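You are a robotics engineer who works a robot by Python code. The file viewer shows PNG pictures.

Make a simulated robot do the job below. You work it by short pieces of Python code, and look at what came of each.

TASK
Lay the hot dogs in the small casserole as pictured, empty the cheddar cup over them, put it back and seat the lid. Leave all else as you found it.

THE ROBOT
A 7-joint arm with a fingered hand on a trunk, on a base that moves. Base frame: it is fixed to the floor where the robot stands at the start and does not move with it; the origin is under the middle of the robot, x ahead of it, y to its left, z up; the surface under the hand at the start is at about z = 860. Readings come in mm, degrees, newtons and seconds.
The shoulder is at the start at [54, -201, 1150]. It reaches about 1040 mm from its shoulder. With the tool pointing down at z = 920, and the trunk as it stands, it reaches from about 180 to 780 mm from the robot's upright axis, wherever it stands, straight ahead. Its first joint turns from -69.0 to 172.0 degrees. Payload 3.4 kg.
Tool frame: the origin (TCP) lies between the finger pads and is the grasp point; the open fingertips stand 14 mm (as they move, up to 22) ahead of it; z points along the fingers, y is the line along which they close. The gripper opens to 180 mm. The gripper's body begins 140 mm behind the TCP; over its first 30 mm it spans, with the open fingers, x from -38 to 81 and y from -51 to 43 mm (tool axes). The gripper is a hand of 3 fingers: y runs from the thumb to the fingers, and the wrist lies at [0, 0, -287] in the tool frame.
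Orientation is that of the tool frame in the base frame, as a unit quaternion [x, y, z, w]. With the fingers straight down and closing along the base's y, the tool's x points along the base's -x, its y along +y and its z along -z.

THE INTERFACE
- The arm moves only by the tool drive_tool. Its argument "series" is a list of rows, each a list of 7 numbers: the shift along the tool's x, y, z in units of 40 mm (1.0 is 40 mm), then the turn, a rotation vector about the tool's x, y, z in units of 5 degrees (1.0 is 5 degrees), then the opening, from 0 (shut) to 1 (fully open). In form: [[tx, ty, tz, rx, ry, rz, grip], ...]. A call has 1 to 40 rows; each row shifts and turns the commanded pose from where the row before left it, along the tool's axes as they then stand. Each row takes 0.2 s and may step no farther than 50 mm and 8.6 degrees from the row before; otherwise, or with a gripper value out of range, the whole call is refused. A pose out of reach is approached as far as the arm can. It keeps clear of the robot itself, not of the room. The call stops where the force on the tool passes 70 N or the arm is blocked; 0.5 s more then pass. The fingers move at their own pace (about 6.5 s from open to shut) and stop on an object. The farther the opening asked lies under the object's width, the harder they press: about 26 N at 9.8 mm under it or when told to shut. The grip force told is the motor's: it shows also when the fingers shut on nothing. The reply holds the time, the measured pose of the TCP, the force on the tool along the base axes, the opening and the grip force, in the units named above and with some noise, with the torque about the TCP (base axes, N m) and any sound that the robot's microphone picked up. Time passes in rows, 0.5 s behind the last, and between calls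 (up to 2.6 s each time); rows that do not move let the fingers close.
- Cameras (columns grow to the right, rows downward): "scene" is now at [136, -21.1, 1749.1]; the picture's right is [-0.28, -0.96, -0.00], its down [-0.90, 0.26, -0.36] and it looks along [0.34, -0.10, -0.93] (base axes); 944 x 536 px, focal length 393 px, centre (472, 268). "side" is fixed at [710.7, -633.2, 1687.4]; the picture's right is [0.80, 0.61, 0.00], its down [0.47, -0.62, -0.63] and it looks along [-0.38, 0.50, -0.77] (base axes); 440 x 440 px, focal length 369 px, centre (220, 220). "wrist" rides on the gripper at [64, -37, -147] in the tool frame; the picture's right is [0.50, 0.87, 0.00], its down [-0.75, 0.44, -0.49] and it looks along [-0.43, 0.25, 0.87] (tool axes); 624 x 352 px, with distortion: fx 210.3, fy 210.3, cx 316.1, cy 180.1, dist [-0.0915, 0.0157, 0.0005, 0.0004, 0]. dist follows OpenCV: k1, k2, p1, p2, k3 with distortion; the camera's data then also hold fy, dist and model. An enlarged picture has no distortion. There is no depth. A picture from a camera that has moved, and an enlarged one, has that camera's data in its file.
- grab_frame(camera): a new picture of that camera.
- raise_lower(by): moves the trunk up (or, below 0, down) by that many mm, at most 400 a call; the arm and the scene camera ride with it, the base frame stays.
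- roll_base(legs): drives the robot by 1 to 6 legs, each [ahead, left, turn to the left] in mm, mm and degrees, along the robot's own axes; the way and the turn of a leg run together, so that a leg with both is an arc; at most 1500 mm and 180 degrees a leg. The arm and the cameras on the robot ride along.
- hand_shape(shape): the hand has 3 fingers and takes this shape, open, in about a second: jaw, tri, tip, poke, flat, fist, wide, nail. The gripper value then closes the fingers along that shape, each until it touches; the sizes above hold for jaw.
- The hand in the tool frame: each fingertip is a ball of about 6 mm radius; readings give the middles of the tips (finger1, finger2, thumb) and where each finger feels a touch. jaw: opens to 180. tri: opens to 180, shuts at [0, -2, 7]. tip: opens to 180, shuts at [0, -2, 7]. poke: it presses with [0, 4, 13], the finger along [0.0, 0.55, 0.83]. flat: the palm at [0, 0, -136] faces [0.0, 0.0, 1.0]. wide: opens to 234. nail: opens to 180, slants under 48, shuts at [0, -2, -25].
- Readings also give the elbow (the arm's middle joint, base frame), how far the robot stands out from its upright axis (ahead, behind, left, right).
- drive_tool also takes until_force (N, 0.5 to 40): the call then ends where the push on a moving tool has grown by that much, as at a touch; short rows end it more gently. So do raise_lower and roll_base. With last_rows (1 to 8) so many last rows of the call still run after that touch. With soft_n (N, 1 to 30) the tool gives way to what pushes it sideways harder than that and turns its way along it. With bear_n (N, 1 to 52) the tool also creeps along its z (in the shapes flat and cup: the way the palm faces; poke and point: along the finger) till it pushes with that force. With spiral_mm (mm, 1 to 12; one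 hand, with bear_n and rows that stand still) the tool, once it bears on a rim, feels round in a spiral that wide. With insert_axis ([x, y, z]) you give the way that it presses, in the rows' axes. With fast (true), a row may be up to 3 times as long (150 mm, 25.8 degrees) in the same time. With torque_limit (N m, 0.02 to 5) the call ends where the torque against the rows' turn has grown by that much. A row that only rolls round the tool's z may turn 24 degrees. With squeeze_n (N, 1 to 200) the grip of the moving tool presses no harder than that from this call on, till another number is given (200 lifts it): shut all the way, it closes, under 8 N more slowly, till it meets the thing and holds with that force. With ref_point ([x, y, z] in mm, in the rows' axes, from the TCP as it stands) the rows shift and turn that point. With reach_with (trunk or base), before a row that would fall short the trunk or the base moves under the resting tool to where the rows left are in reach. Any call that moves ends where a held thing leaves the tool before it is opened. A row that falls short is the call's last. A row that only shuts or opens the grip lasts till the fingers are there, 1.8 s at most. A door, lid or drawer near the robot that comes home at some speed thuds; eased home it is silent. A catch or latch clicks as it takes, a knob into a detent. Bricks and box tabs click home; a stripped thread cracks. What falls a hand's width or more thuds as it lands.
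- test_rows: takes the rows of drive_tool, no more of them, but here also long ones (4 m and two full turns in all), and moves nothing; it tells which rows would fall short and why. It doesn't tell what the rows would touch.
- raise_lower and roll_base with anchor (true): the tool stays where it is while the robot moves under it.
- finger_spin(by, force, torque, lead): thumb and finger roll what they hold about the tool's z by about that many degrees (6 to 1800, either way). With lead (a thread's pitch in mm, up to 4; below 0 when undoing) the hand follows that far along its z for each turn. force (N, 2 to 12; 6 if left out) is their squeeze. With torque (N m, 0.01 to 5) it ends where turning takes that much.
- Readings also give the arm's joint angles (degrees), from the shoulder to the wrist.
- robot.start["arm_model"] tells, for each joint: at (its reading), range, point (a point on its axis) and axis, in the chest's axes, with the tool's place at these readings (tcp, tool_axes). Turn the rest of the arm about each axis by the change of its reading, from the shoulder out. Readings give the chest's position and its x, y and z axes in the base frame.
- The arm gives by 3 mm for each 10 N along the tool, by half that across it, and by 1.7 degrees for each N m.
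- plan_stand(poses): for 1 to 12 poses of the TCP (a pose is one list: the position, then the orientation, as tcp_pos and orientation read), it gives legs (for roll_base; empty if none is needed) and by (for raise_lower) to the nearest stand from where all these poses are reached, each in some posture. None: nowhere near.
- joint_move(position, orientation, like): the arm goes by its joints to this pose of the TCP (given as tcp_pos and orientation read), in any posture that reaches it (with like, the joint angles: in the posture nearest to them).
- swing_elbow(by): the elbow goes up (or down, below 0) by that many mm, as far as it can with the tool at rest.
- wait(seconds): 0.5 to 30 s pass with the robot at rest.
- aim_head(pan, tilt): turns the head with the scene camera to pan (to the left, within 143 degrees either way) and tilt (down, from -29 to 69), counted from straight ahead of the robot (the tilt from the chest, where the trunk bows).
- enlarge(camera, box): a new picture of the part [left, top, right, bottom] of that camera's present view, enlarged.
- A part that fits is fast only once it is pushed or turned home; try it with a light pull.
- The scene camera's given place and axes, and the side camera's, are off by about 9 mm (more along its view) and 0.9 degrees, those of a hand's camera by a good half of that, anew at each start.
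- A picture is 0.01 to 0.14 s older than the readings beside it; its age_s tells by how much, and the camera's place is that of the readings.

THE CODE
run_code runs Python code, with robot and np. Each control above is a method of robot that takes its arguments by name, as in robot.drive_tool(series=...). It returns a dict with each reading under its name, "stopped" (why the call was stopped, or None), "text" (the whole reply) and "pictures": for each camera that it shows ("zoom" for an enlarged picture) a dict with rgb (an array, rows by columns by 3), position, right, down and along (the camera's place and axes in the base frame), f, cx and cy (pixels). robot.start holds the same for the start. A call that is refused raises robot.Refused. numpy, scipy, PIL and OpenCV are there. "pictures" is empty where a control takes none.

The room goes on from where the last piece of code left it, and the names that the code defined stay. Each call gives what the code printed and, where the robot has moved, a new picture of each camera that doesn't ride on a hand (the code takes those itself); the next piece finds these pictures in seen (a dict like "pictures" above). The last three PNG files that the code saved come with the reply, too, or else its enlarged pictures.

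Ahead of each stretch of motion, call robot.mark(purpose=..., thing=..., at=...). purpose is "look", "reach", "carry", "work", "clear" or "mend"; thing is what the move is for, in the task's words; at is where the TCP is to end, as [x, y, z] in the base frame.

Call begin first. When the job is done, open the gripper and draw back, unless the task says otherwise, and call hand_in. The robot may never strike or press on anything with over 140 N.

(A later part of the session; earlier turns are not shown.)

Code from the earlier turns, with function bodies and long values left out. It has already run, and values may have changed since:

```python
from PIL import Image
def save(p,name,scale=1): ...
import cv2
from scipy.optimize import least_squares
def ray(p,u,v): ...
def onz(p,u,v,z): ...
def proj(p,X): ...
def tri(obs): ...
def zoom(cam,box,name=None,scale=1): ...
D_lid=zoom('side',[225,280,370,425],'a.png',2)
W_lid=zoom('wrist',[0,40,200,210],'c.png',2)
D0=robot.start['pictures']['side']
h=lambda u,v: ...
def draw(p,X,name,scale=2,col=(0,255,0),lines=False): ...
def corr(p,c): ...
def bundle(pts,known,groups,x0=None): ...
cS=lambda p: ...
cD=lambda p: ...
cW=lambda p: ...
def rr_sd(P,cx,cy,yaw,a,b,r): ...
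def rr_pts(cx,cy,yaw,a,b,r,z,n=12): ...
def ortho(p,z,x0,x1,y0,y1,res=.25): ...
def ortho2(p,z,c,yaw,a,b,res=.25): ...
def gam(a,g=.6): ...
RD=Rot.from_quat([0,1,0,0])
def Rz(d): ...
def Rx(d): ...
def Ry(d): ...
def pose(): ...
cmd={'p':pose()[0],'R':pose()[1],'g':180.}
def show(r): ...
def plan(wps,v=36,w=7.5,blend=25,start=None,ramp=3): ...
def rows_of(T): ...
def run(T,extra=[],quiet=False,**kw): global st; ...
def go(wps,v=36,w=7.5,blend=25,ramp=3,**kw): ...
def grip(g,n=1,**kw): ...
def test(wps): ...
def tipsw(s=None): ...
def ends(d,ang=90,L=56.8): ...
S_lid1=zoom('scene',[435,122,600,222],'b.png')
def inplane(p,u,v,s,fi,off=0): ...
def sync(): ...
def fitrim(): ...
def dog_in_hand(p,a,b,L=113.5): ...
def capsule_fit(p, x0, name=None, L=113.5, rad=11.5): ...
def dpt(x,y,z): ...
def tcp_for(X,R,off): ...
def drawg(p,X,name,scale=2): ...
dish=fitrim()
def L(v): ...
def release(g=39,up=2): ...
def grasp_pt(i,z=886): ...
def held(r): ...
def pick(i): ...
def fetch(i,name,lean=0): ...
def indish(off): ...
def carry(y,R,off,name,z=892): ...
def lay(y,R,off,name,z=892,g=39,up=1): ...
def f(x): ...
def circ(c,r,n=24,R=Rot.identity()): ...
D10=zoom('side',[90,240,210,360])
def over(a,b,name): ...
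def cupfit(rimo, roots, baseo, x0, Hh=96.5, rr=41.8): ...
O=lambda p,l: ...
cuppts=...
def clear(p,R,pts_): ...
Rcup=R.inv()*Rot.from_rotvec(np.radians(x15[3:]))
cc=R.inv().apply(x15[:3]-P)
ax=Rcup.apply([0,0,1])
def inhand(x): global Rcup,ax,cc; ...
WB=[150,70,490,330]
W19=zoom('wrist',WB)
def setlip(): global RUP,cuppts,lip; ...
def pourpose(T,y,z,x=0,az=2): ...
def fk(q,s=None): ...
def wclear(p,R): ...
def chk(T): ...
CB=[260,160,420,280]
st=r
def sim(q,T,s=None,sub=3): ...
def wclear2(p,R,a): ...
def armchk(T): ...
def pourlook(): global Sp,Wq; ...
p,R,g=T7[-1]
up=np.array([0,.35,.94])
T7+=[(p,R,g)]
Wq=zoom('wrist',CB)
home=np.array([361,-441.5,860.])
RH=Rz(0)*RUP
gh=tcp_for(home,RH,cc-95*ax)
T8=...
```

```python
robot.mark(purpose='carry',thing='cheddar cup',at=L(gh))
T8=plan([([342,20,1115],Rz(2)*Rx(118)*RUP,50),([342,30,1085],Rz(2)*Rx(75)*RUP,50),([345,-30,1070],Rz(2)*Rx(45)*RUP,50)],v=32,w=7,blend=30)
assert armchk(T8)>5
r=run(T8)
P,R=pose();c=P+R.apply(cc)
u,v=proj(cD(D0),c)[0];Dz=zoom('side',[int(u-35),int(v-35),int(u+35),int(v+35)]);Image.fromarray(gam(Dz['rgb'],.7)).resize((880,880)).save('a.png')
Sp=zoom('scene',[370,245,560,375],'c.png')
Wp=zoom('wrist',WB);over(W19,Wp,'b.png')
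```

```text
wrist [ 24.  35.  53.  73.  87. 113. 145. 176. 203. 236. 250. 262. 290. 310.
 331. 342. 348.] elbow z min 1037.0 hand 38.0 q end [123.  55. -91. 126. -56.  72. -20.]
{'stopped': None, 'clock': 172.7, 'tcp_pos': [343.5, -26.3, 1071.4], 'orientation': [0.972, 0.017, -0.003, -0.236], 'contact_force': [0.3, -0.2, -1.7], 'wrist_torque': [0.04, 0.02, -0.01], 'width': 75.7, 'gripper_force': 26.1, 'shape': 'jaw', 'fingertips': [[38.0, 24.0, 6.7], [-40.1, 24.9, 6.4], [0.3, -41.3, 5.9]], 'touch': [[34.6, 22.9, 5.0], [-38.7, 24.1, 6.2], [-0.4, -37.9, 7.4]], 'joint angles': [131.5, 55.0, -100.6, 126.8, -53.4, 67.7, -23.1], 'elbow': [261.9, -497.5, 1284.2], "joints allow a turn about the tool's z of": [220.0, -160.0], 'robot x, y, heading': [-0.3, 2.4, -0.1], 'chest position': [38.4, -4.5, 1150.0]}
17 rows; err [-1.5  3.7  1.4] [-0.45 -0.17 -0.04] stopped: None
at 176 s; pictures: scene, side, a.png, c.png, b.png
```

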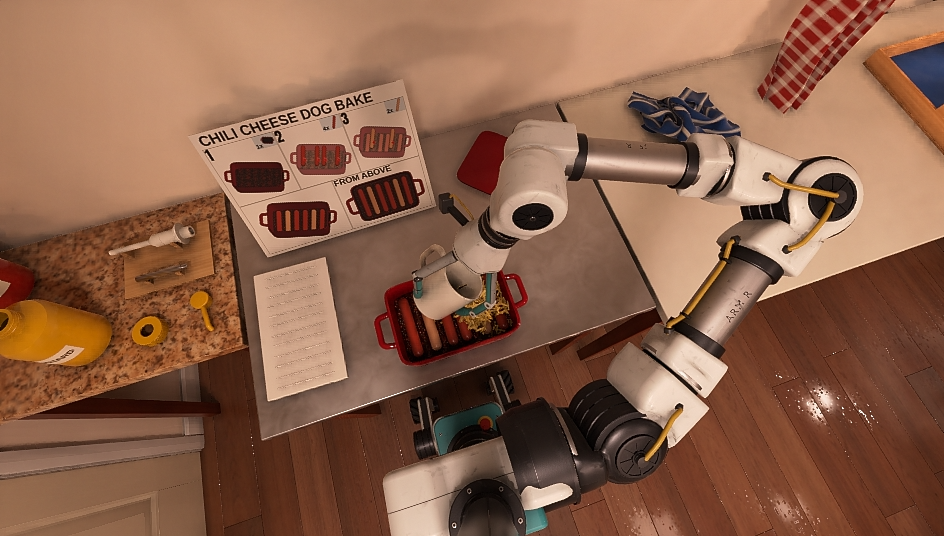

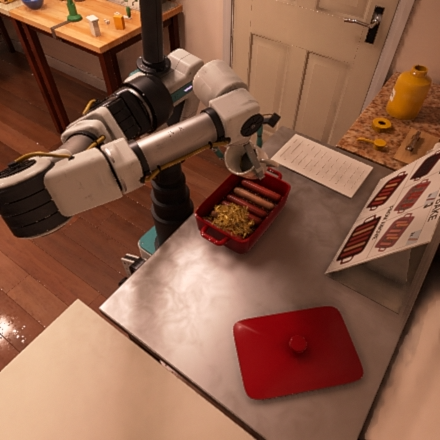

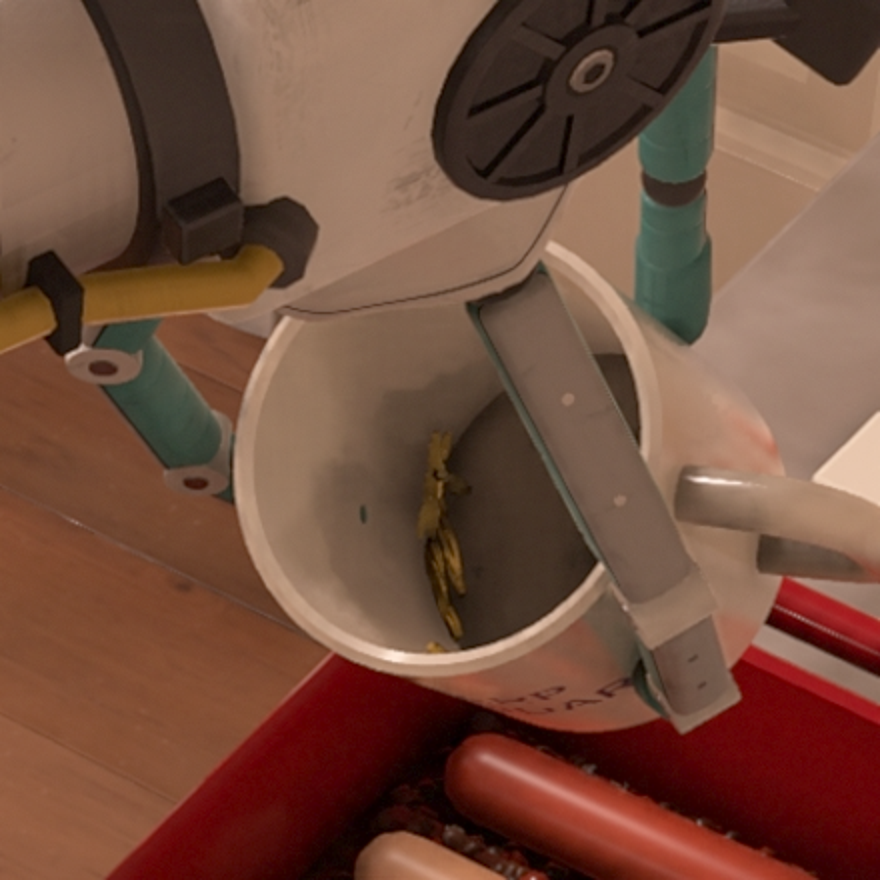

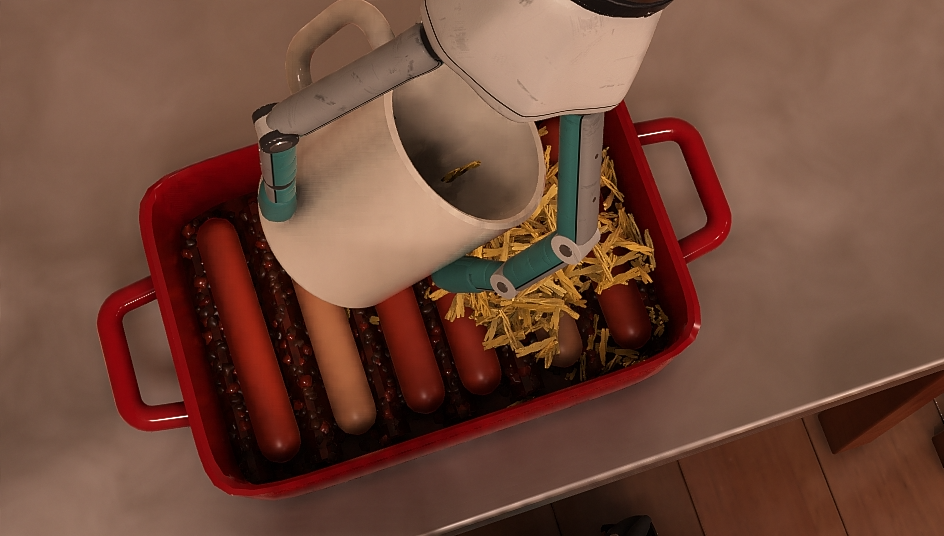

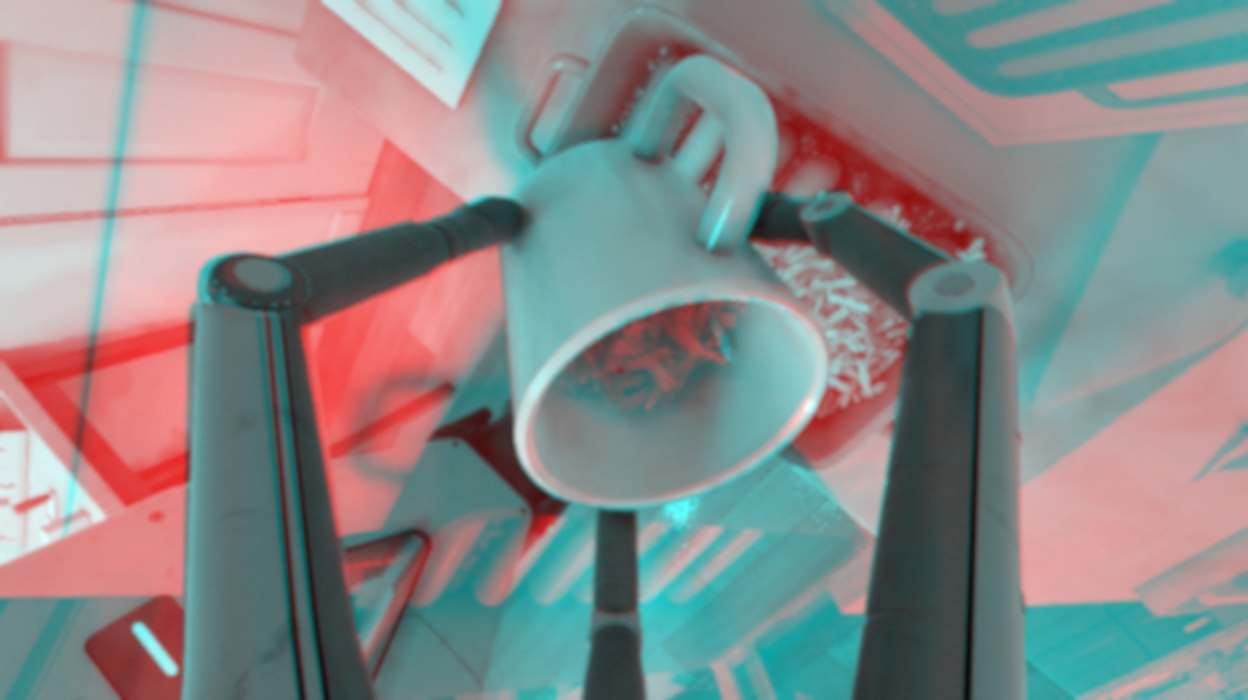

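```python
cmd['p']=cmd['p']+[-1.2,2.8,.3]
T9=plan([(gh+[0,90,135],Rx(5)*RH,50),(gh+[0,0,65],RH,50),(gh+[0,0,18],RH,50)],v=30,w=6,blend=30)
print(np.array([clear(p,R,cuppts) for p,R,g in T9]).round())
r=run(T9)
Dz=zoom('side',[90,240,210,360]);P,R=pose();draw(cD(Dz),P+R.apply(np.r_[circ(cc,41.8,24,Rcup),circ(cc-95*ax,38.5,24,Rcup)]),'a.png',2)
S21=zoom('scene',[370,245,560,375],'c.png')
D21=zoom('side',[185,150,300,265],'b.png',2)
```

```text
[107. 106. 104. 101.  99.  67.  65.  68.  80.  83. 129. 128. 126. 116.
 100.  83.  66.  42.  24.  14.]
{'stopped': None, 'clock': 183.5, 'tcp_pos': [359.1, -440.6, 920.5], 'orientation': [0.988, -0.002, -0.001, 0.152], 'contact_force': [-0.3, -0.4, -2.7], 'wrist_torque': [0.02, 0.05, 0.0], 'width': 75.8, 'gripper_force': 26.3, 'shape': 'jaw', 'fingertips': [[38.0, 24.0, 6.7], [-40.1, 24.9, 6.4], [0.3, -41.3, 5.9]], 'touch': [[34.9, 23.5, 5.2], [-38.5, 23.1, 6.8], [0.7, -38.2, 7.1]], 'joint angles': [127.2, 88.7, -109.9, 125.3, -98.2, 108.7, -56.4], 'elbow': [96.2, -586.8, 1160.1], "joints allow a turn about the tool's z of": [230.0, -110.0], 'robot x, y, heading': [-0.3, 2.4, -0.1], 'chest position': [37.7, -6.3, 1151.5]}
19 rows; err [-2.26 -1.19  1.9 ] [-0.24  0.05 -0.23] stopped: None
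at 184 s; pictures: scene, side, a.png, c.png, b.png
```

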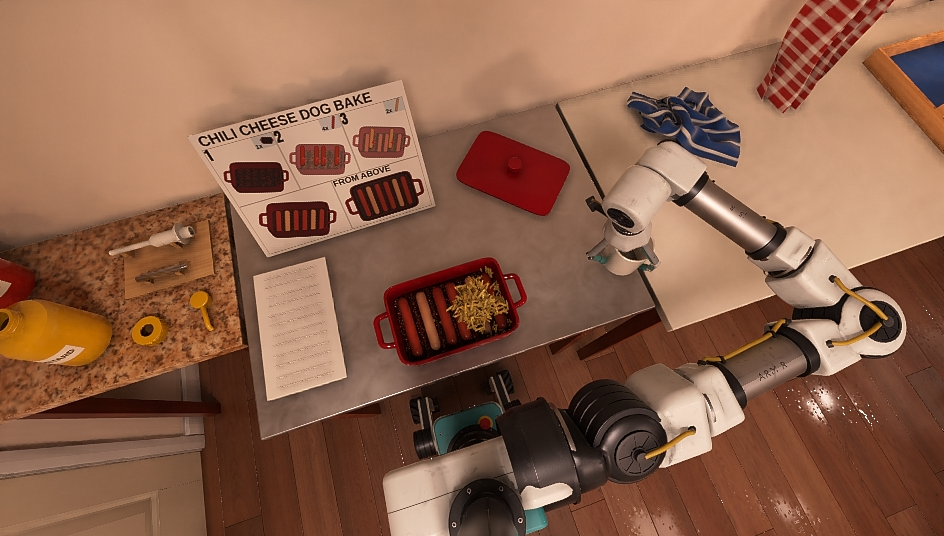

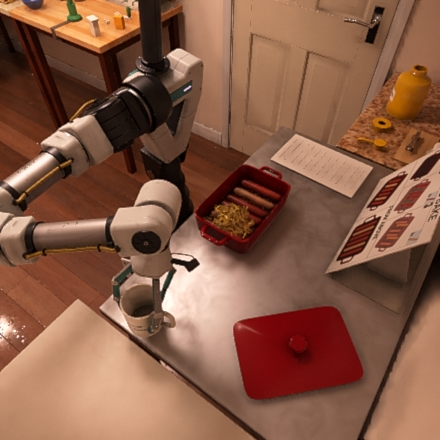

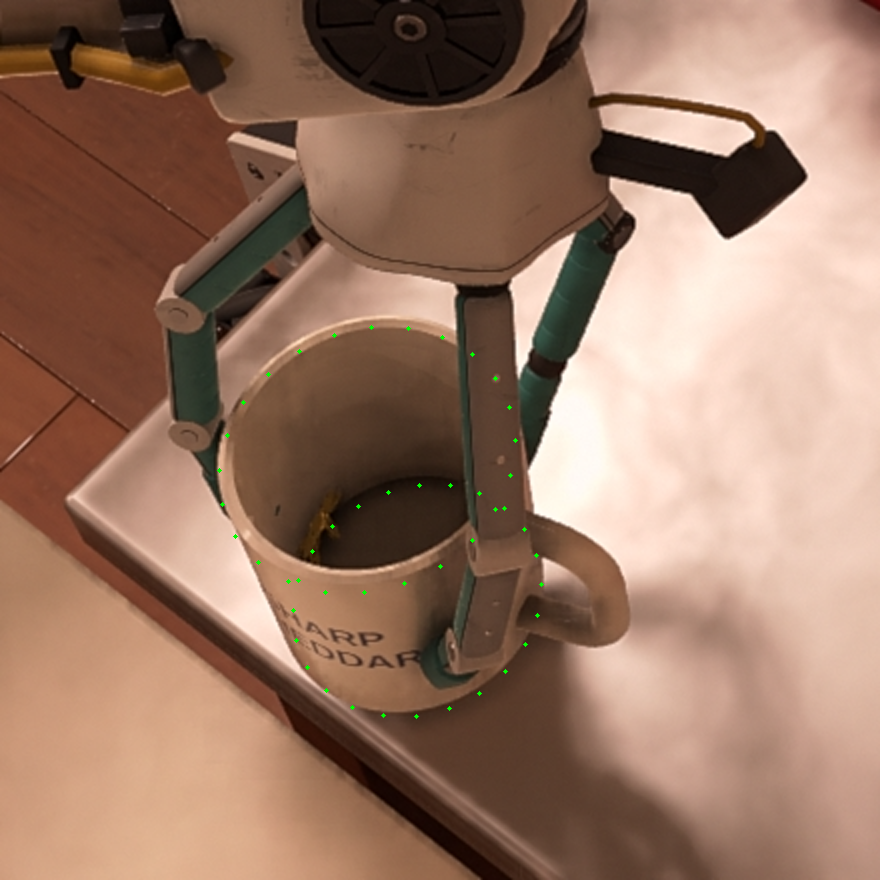

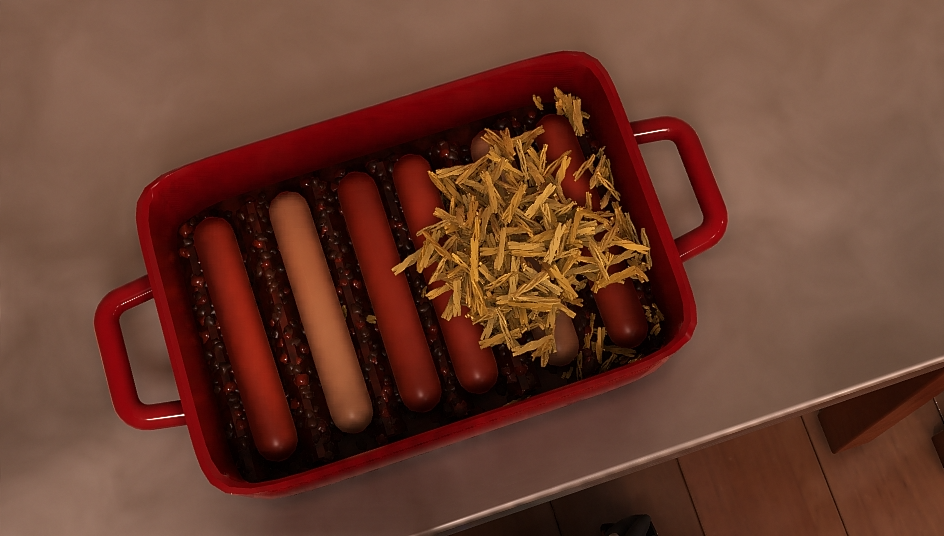

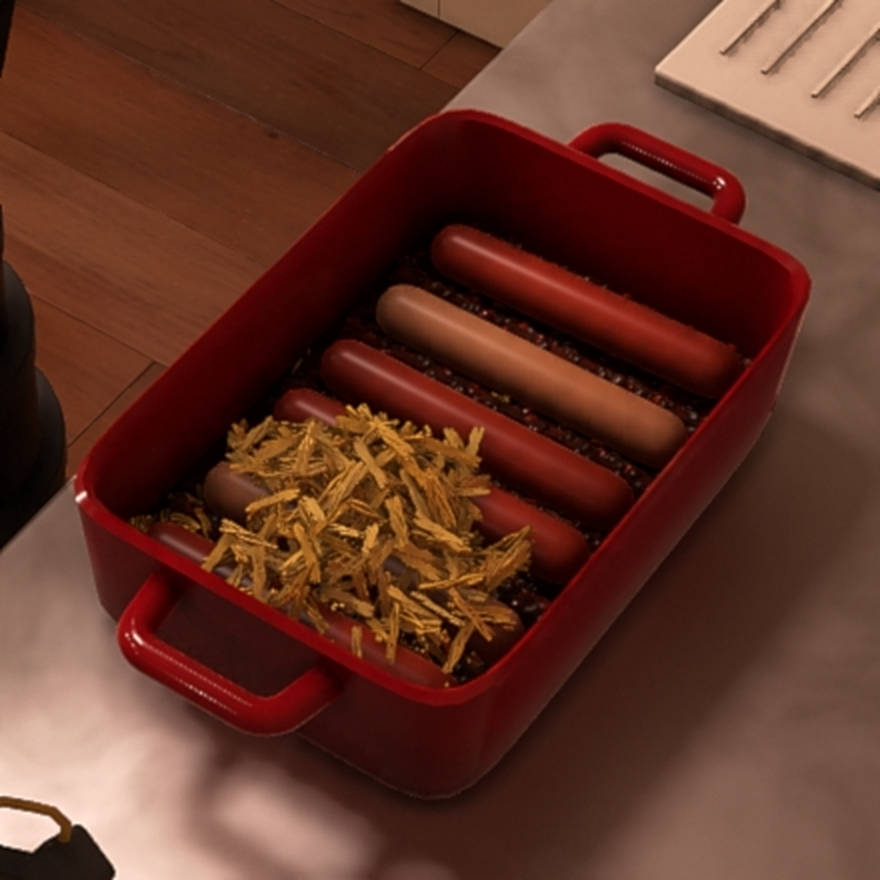

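```python
r=go([(gh+[1.5,1,-5],Rx(1)*RH,50)],v=3.5,w=1,blend=0,ramp=1,until_force=2.5)
print(pose()[0]+pose()[1].apply(cc-95*ax))
assert r['stopped'] or r['contact_force'][2]>-1.5
p,R=cmd['p'],cmd['R']
robot.mark(purpose='clear',thing='cheddar cup',at=L(p+[0,25,115]))
r=run([(p,R,50),(p+[0,0,-1.2],R,50)],extra=[112])
Dz=zoom('side',[90,240,210,360]);over(D10,Dz,'a.png')
Wp=zoom('wrist',WB,'d.png',2)
S22=zoom('scene',[430,255,540,345],'c.png')
D22=zoom('side',[198,185,271,258],'b.png',2)
Image.open('a.png').save('a.png')
```

```text
{'stopped': "stopped in row 7: the force on the tool changed by as much as was asked; the commanded pose now lies on the row's line, as far along as the tool got", 'clock': 185.8, 'tcp_pos': [360.5, -438.1, 899.7], 'orientation': [0.99, -0.002, 0.0, 0.143], 'contact_force': [-0.3, 0.3, -3.1], 'wrist_torque': [0.0, 0.03, 0.01], 'width': 75.7, 'gripper_force': 26.0, 'shape': 'jaw', 'fingertips': [[36.8, 25.2, 6.7], [-41.2, 24.5, 6.6], [0.3, -41.3, 5.9]], 'touch': [[35.2, 24.0, 6.4], [-38.4, 22.8, 7.1], [-0.4, -38.6, 7.1]], 'joint angles': [124.9, 89.2, -110.7, 125.0, -99.3, 105.5, -56.5], 'elbow': [92.9, -586.7, 1156.3], "joints allow a turn about the tool's z of": [230.0, -110.0], 'robot x, y, heading': [-0.3, 2.4, -0.1], 'chest position': [37.6, -6.2, 1151.4], 'stopped in row 7': "the force on the tool changed by as much as was asked; the commanded pose now lies on the row's line, as far along as the tool got"}
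7 rows; err [-2.36  0.31  4.1 ] [-0.19 -0.06 -0.22] stopped: stopped in row 7: the force on the tool changed by as much as was asked; the commanded pose now lies on the row's line, as far along as the tool got
[ 360.18 -439.61  859.07]
{'stopped': None, 'clock': 187.3, 'tcp_pos': [359.4, -437.9, 899.1], 'orientation': [0.99, -0.002, 0.0, 0.143], 'contact_force': [0.2, -0.3, -0.4], 'wrist_torque': [0.0, 0.0, 0.0], 'width': 111.4, 'gripper_force': 0.1, 'shape': 'jaw', 'fingertips': [[54.2, 32.1, 7.3], [-55.7, 31.7, 7.3], [-0.8, -62.1, 6.7]], 'joint angles': [124.7, 89.3, -110.8, 125.2, -99.5, 105.3, -56.4], 'elbow': [89.8, -584.0, 1154.4], "joints allow a turn about the tool's z of": [230.0, -110.0], 'robot x, y, heading': [-0.3, 2.4, -0.1], 'chest position': [37.4, -5.9, 1151.5]}
2 rows; err [-1.1  0.2  0.6] [0. 0. 0.] stopped: None
at 187 s; pictures: scene, side, c.png, b.png, a.png
```

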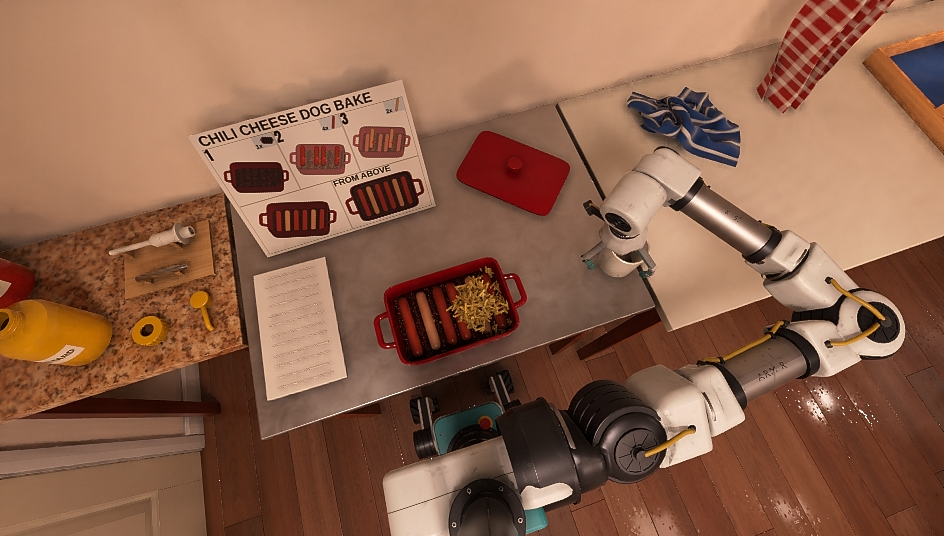

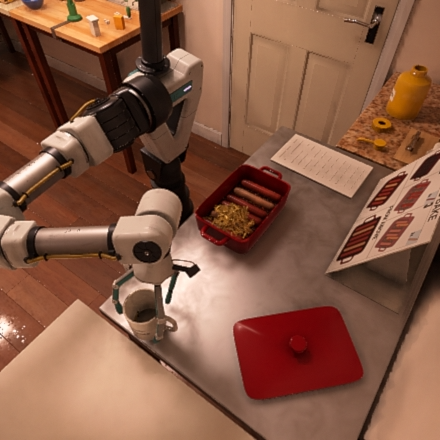

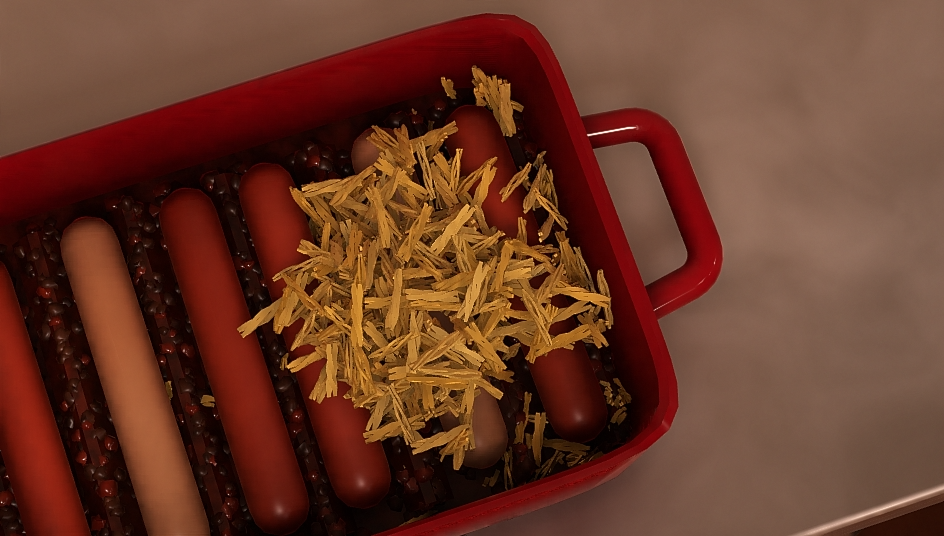

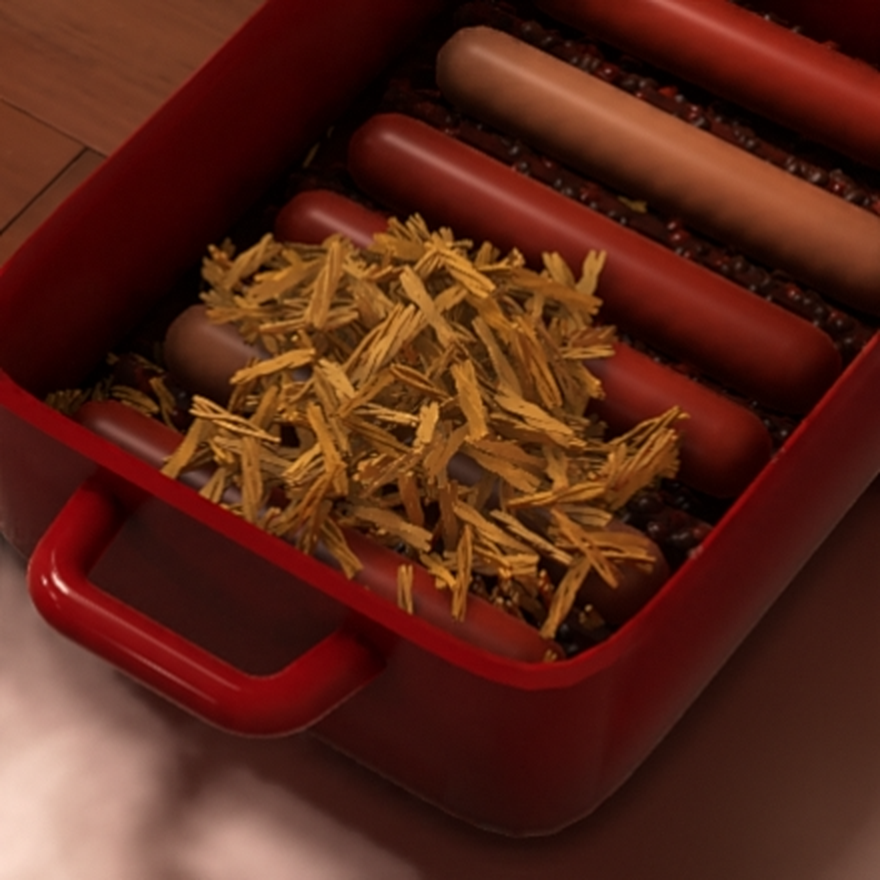

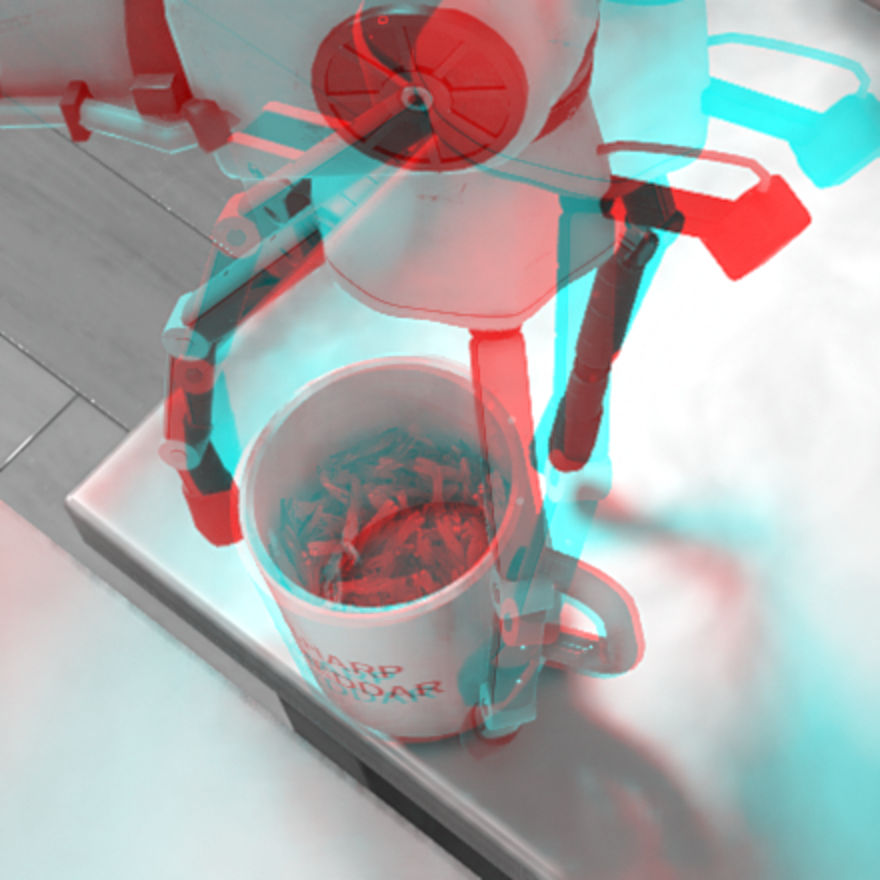

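```python
zs=np.arange(890,950,1.5);sc=[]
for z in zs:
    a=ortho2(cS(S22),z,dpt(0,-50,0)[:2],dish[2],70,70,.5)[...,1].astype(np.float32);b=ortho2(cD(D22),z,dpt(0,-50,0)[:2],dish[2],70,70,.5)[...,1].astype(np.float32)
    G=lambda x,s=12:cv2.GaussianBlur(x,(0,0),s)
    a=G(a,1.5)-G(a,8);b=G(b,1.5)-G(b,8);sc.append(G(a*b)/np.sqrt(G(a*a)*G(b*b)+1))
sc=np.array(sc);np.set_printoptions(linewidth=200)
print('y',20-np.arange(20,280,24)*.5)
for i in range(20,280,24): print(70-i*.5,zs[sc.argmax(0)][i,20::24].round(),sc.max(0)[i,20::24].round(1))
lidobs=[(cS(S_lid1),u,v) for u,v in [(153,275),(165,240),(220,150),(275,65),(305,46),(350,53),(530,124),(720,198),(755,222),(763,250),(715,362),(665,470)]]
lidobs+=O(cD(D_lid),[(48,295),(62,260),(110,240),(350,198),(590,160),(660,161),(695,190),(770,370),(55,360),(90,540)])
lidobs+=O(cW(W_lid),[(72,172),(100,228),(300,428),(510,630),(560,657),(620,645)])
s=least_squares(lambda x: rr_sd(np.array([onz(p,u,v,x[6]) for p,u,v in lidobs]),*x[:6]),[662,-285,np.radians(-40),86,128,26,870]);lid=s.x;print(lid,np.degrees(lid[2]),s.fun)
kn=[(cS(S_lid1),u,v) for u,v in [(428,218),(442,197),(466,190),(492,199),(505,222),(466,252)]]+O(cD(D_lid),[(440,336),(480,353),(495,390),(480,423),(402,392),(402,360)])+O(cW(W_lid),[(350,410),(372,450),(420,469),(443,462),(423,415),(375,390)])
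s=least_squares(lambda x:[np.linalg.norm(onz(p,u,v,x[2])[:2]-x[:2])-x[3] for p,u,v in kn],[662,-285,903,17]);knob=s.x;print(knob,s.fun)
draw(cW(W_lid),rr_pts(*lid),'a.png',2)
Sk=zoom('scene',[495,145,540,185]);Image.fromarray(gam(Sk['rgb'])).save('b.png')
Image.fromarray(gam(W_lid['rgb'][170:260,160:270])).resize((1100,900),Image.LANCZOS).save('c.png')
```

```text
y [  10.   -2.  -14.  -26.  -38.  -50.  -62.  -74.  -86.  -98. -110.]
60.0 [896. 914. 899. 899. 898. 898. 904. 900. 899. 899. 916.] [0.5 0.2 0.4 0.5 0.5 0.4 0.6 0.6 0.7 0.4 0.3]
48.0 [899. 899. 899. 902. 902. 905. 898. 898. 900. 899. 916.] [0.6 0.4 0.2 0.4 0.5 0.2 0.3 0.4 0.4 0.4 0.4]
36.0 [900. 900. 923. 910. 900. 917. 910. 906. 905. 906. 947.] [0.5 0.5 0.3 0.3 0.3 0.3 0.4 0.4 0.5 0.6 0.3]
24.0 [900. 900. 900. 910. 900. 917. 916. 916. 947. 904. 947.] [0.7 0.6 0.4 0.5 0.3 0.7 0.5 0.3 0.4 0.5 0.2]
12.0 [900. 900. 911. 911. 923. 920. 920. 924. 917. 904. 917.] [0.8 0.6 0.2 0.3 0.3 0.5 0.6 0.4 0.3 0.4 0.3]
0.0 [900. 908. 910. 928. 924. 924. 923. 923. 916. 894. 920.] [0.5 0.4 0.4 0.3 0.5 0.5 0.4 0.4 0.4 0.2 0.3]
-12.0 [900. 906. 908. 926. 926. 924. 922. 920. 896. 894. 934.] [0.4 0.3 0.4 0.4 0.6 0.6 0.5 0.4 0.3 0.4 0.2]
-24.0 [904. 904. 905. 906. 926. 924. 922. 920. 936. 905. 923.] [0.5 0.6 0.4 0.2 0.4 0.5 0.4 0.3 0.2 0.3 0.3]
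-36.0 [904. 904. 900. 900. 923. 890. 900. 910. 910. 906. 918.] [0.5 0.4 0.3 0.3 0.3 0.3 0.3 0.4 0.5 0.5 0.2]
-48.0 [904. 904. 898. 902. 908. 910. 911. 929. 935. 936. 940.] [0.4 0.3 0.3 0.3 0.4 0.5 0.3 0.4 0.4 0.2 0.3]
-60.0 [896. 896. 896. 906. 908. 910. 896. 892. 893. 896. 899.] [0.6 0.5 0.5 0.4 0.7 0.6 0.5 0.3 0.3 0.4 0.4]
[ 662.44 -285.78   -0.74   89.74  130.64   27.67  867.98] -42.156418521562564 [-0.39  2.2   1.18 -0.9  -0.11 -0.74 -0.14  0.97  0.43 -0.77 -0.75 -0.43 -0.4   1.13  0.13  0.38 -0.99 -0.1  -0.36 -1.39  0.03  1.04  0.35 -0.05  1.04 -1.17  0.08 -0.28]
[ 662.36 -285.14  903.96   17.29] [ 0.33 -0.24 -0.08  0.29  0.8  -0.69 -0.05 -0.59 -1.2  -0.64 -0.09  0.36 -0.85  0.82  0.4   1.53 -0.14  0.06]
at 187 s; pictures: a.png, b.png, c.png
```

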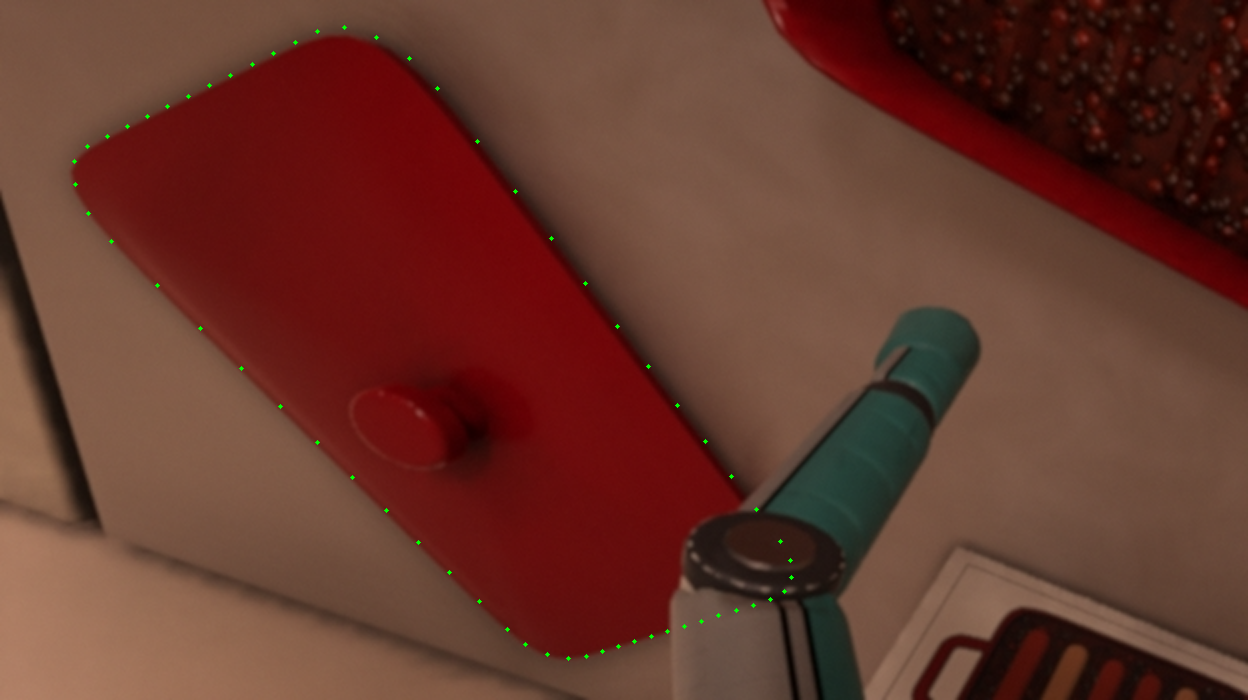

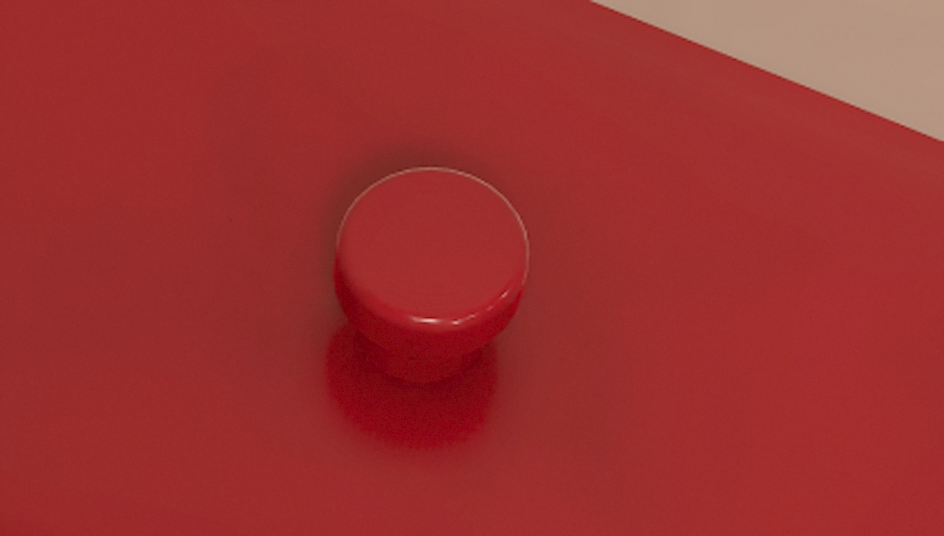

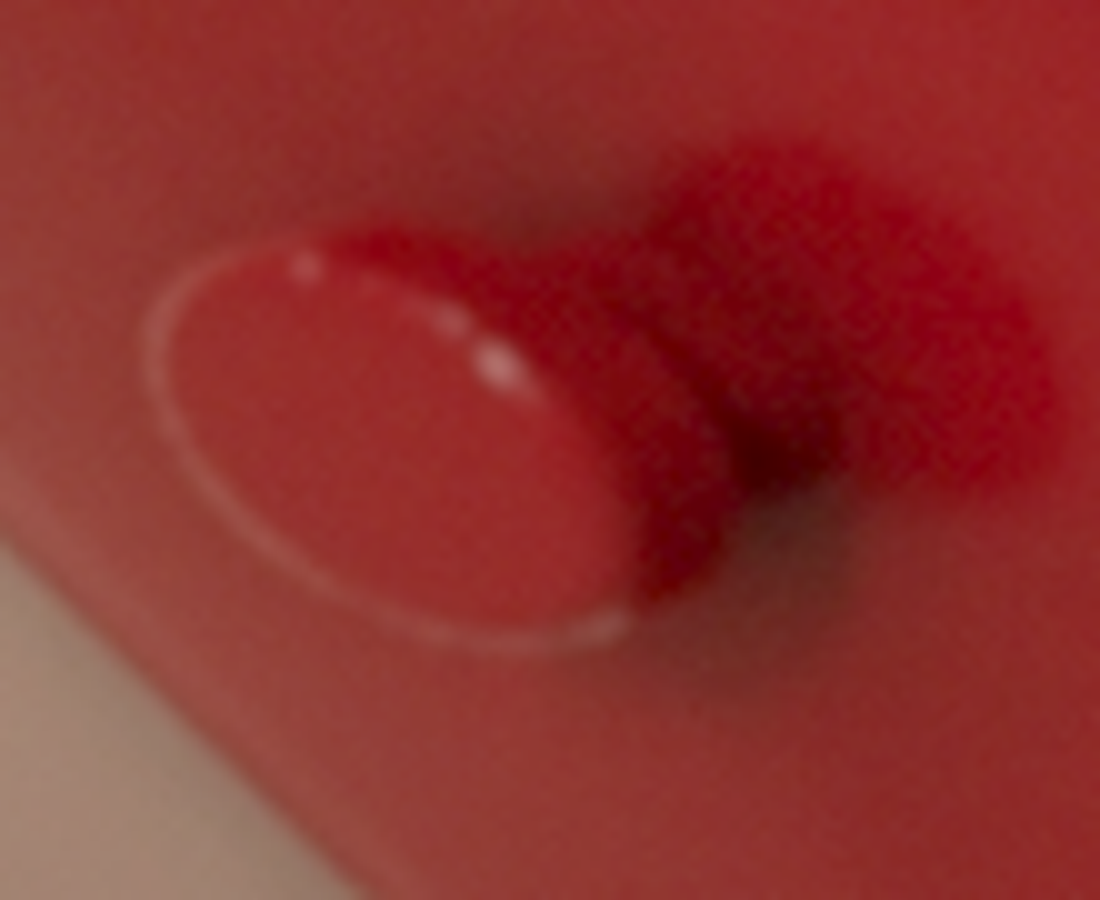

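```python
p,R=cmd['p'],cmd['R']
RK=Rz(122)*RD
T=plan([(p+[0,8,70],R,112),(p+[0,18,112],R,112),(dpt(5,-230,1020),Rz(150)*RD,65),(dpt(0,-75,985),RK,32),(dpt(-3,-70,950),RK,28)],v=30,w=7,blend=20)
print(len(T));print(robot.test_rows(series=rows_of(T))['text'])
for p_,R_,g_ in T[:14]:
    rr_=g_/2+6;t=p_+R_.apply([[.866*rr_,rr_/2,7],[-.866*rr_,rr_/2,7],[0,-rr_,7]])-home;print(np.linalg.norm(t[:,:2],axis=1).round(),t[:,2].round(),t[0,:2].round())
```

```text
21
every row is in reach
fingertips at the last pose, as now bent (base frame): [[344.0, -171.0, 943.0], [286.0, -79.0, 942.0], [395.0, -75.0, 942.0]]
[60. 61. 61.] [41. 41. 14.] [ 53. -29.]
[60. 61. 62.] [50. 50. 24.] [ 53. -27.]
[59. 60. 64.] [70. 70. 43.] [ 53. -25.]
[57. 58. 68.] [99. 98. 72.] [ 53. -22.]
[56. 57. 73.] [127. 127. 101.] [ 53. -17.]
[52. 55. 82.] [150. 150. 125.] [52. -7.]
[48. 57. 99.] [153. 152. 131.] [47. 10.]
[ 51.  69. 117.] [153. 151. 135.] [41. 30.]
[ 61.  87. 135.] [153. 151. 139.] [36. 50.]
[ 76. 107. 152.] [153. 151. 143.] [30. 70.]
[ 94. 129. 169.] [153. 151. 146.] [25. 91.]
[114. 151. 186.] [153. 152. 149.] [ 20. 112.]
[135. 173. 203.] [153. 152. 152.] [ 15. 134.]
[162. 201. 225.] [149. 149. 149.] [  9. 161.]
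at 187 s; pictures: scene, side
```

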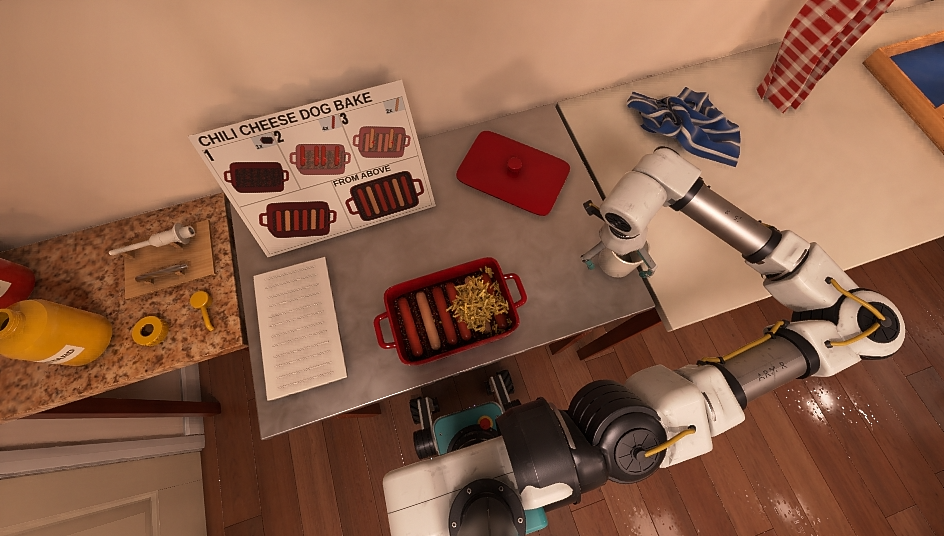

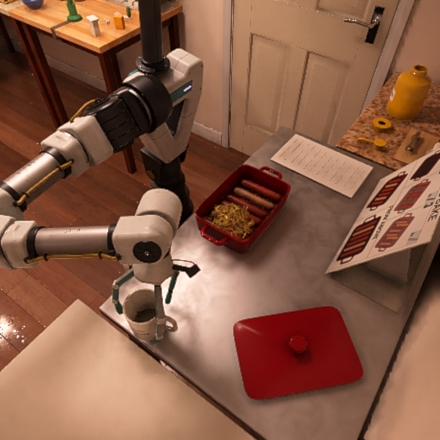

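```python
robot.mark(purpose='reach',thing='cheddar heap on the hot dogs',at=L(T[-1][0]))
r=run(T)
Sc=zoom('scene',[550,205,710,295],'a.png')
assert not r['stopped'] and r['width']<34
robot.mark(purpose='work',thing='cheddar over the hot dogs',at=L(dpt(0,70,921)))
T=plan([(dpt(-3,-66,930),RK,28),(dpt(-3,-48,919),RK,28),(dpt(0,70,919),RK,28)],v=5,blend=6,ramp=1)
r=run(T,until_force=4)
Wp=zoom('wrist',[130,0,500,330]);Image.fromarray(gam(Wp['rgb'],.75)).resize((1248,700)).save('b.png')
Dz=zoom('side',[185,150,300,265],'c.png',2)
```

```text
{'stopped': None, 'clock': 192.0, 'tcp_pos': [342.2, -107.7, 949.2], 'orientation': [0.874, -0.485, 0.0, 0.002], 'contact_force': [-0.3, 0.2, 0.0], 'wrist_torque': [0.02, -0.01, -0.02], 'width': 28.0, 'gripper_force': 0.1, 'shape': 'jaw', 'fingertips': [[17.4, 9.9, 6.6], [-16.5, 9.7, 6.4], [0.0, -20.4, 6.8]], 'joint angles': [137.1, 43.2, -119.3, 130.4, -67.3, 73.2, 44.2], 'elbow': [292.3, -440.8, 1332.1], "joints allow a turn about the tool's z of": [140.0, -220.0], 'robot x, y, heading': [-0.3, 2.4, -0.1], 'chest position': [37.2, -5.1, 1150.6]}
20 rows; err [ 0.47 -0.77 -0.8 ] [-0.2   0.11 -0.05] stopped: None
{'stopped': None, 'clock': 199.0, 'tcp_pos': [339.9, 30.2, 918.1], 'orientation': [0.874, -0.485, 0.0, 0.002], 'contact_force': [1.4, -0.1, -0.1], 'wrist_torque': [-0.02, -0.01, 0.02], 'width': 27.9, 'gripper_force': 0.0, 'shape': 'jaw', 'fingertips': [[17.4, 9.9, 6.6], [-16.5, 9.7, 6.4], [0.0, -20.4, 6.8]], 'joint angles': [130.4, 17.9, -114.4, 120.2, -66.4, 64.9, 57.9], 'elbow': [373.7, -288.2, 1347.5], "joints allow a turn about the tool's z of": [150.0, -230.0], 'robot x, y, heading': [-0.3, 2.4, -0.1], 'chest position': [38.1, -2.7, 1151.6]}
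32 rows; err [ 0.05 -2.89 -0.9 ] [-0.2   0.11 -0.05] stopped: None
at 200 s; pictures: scene, side, a.png, b.png, c.png
```

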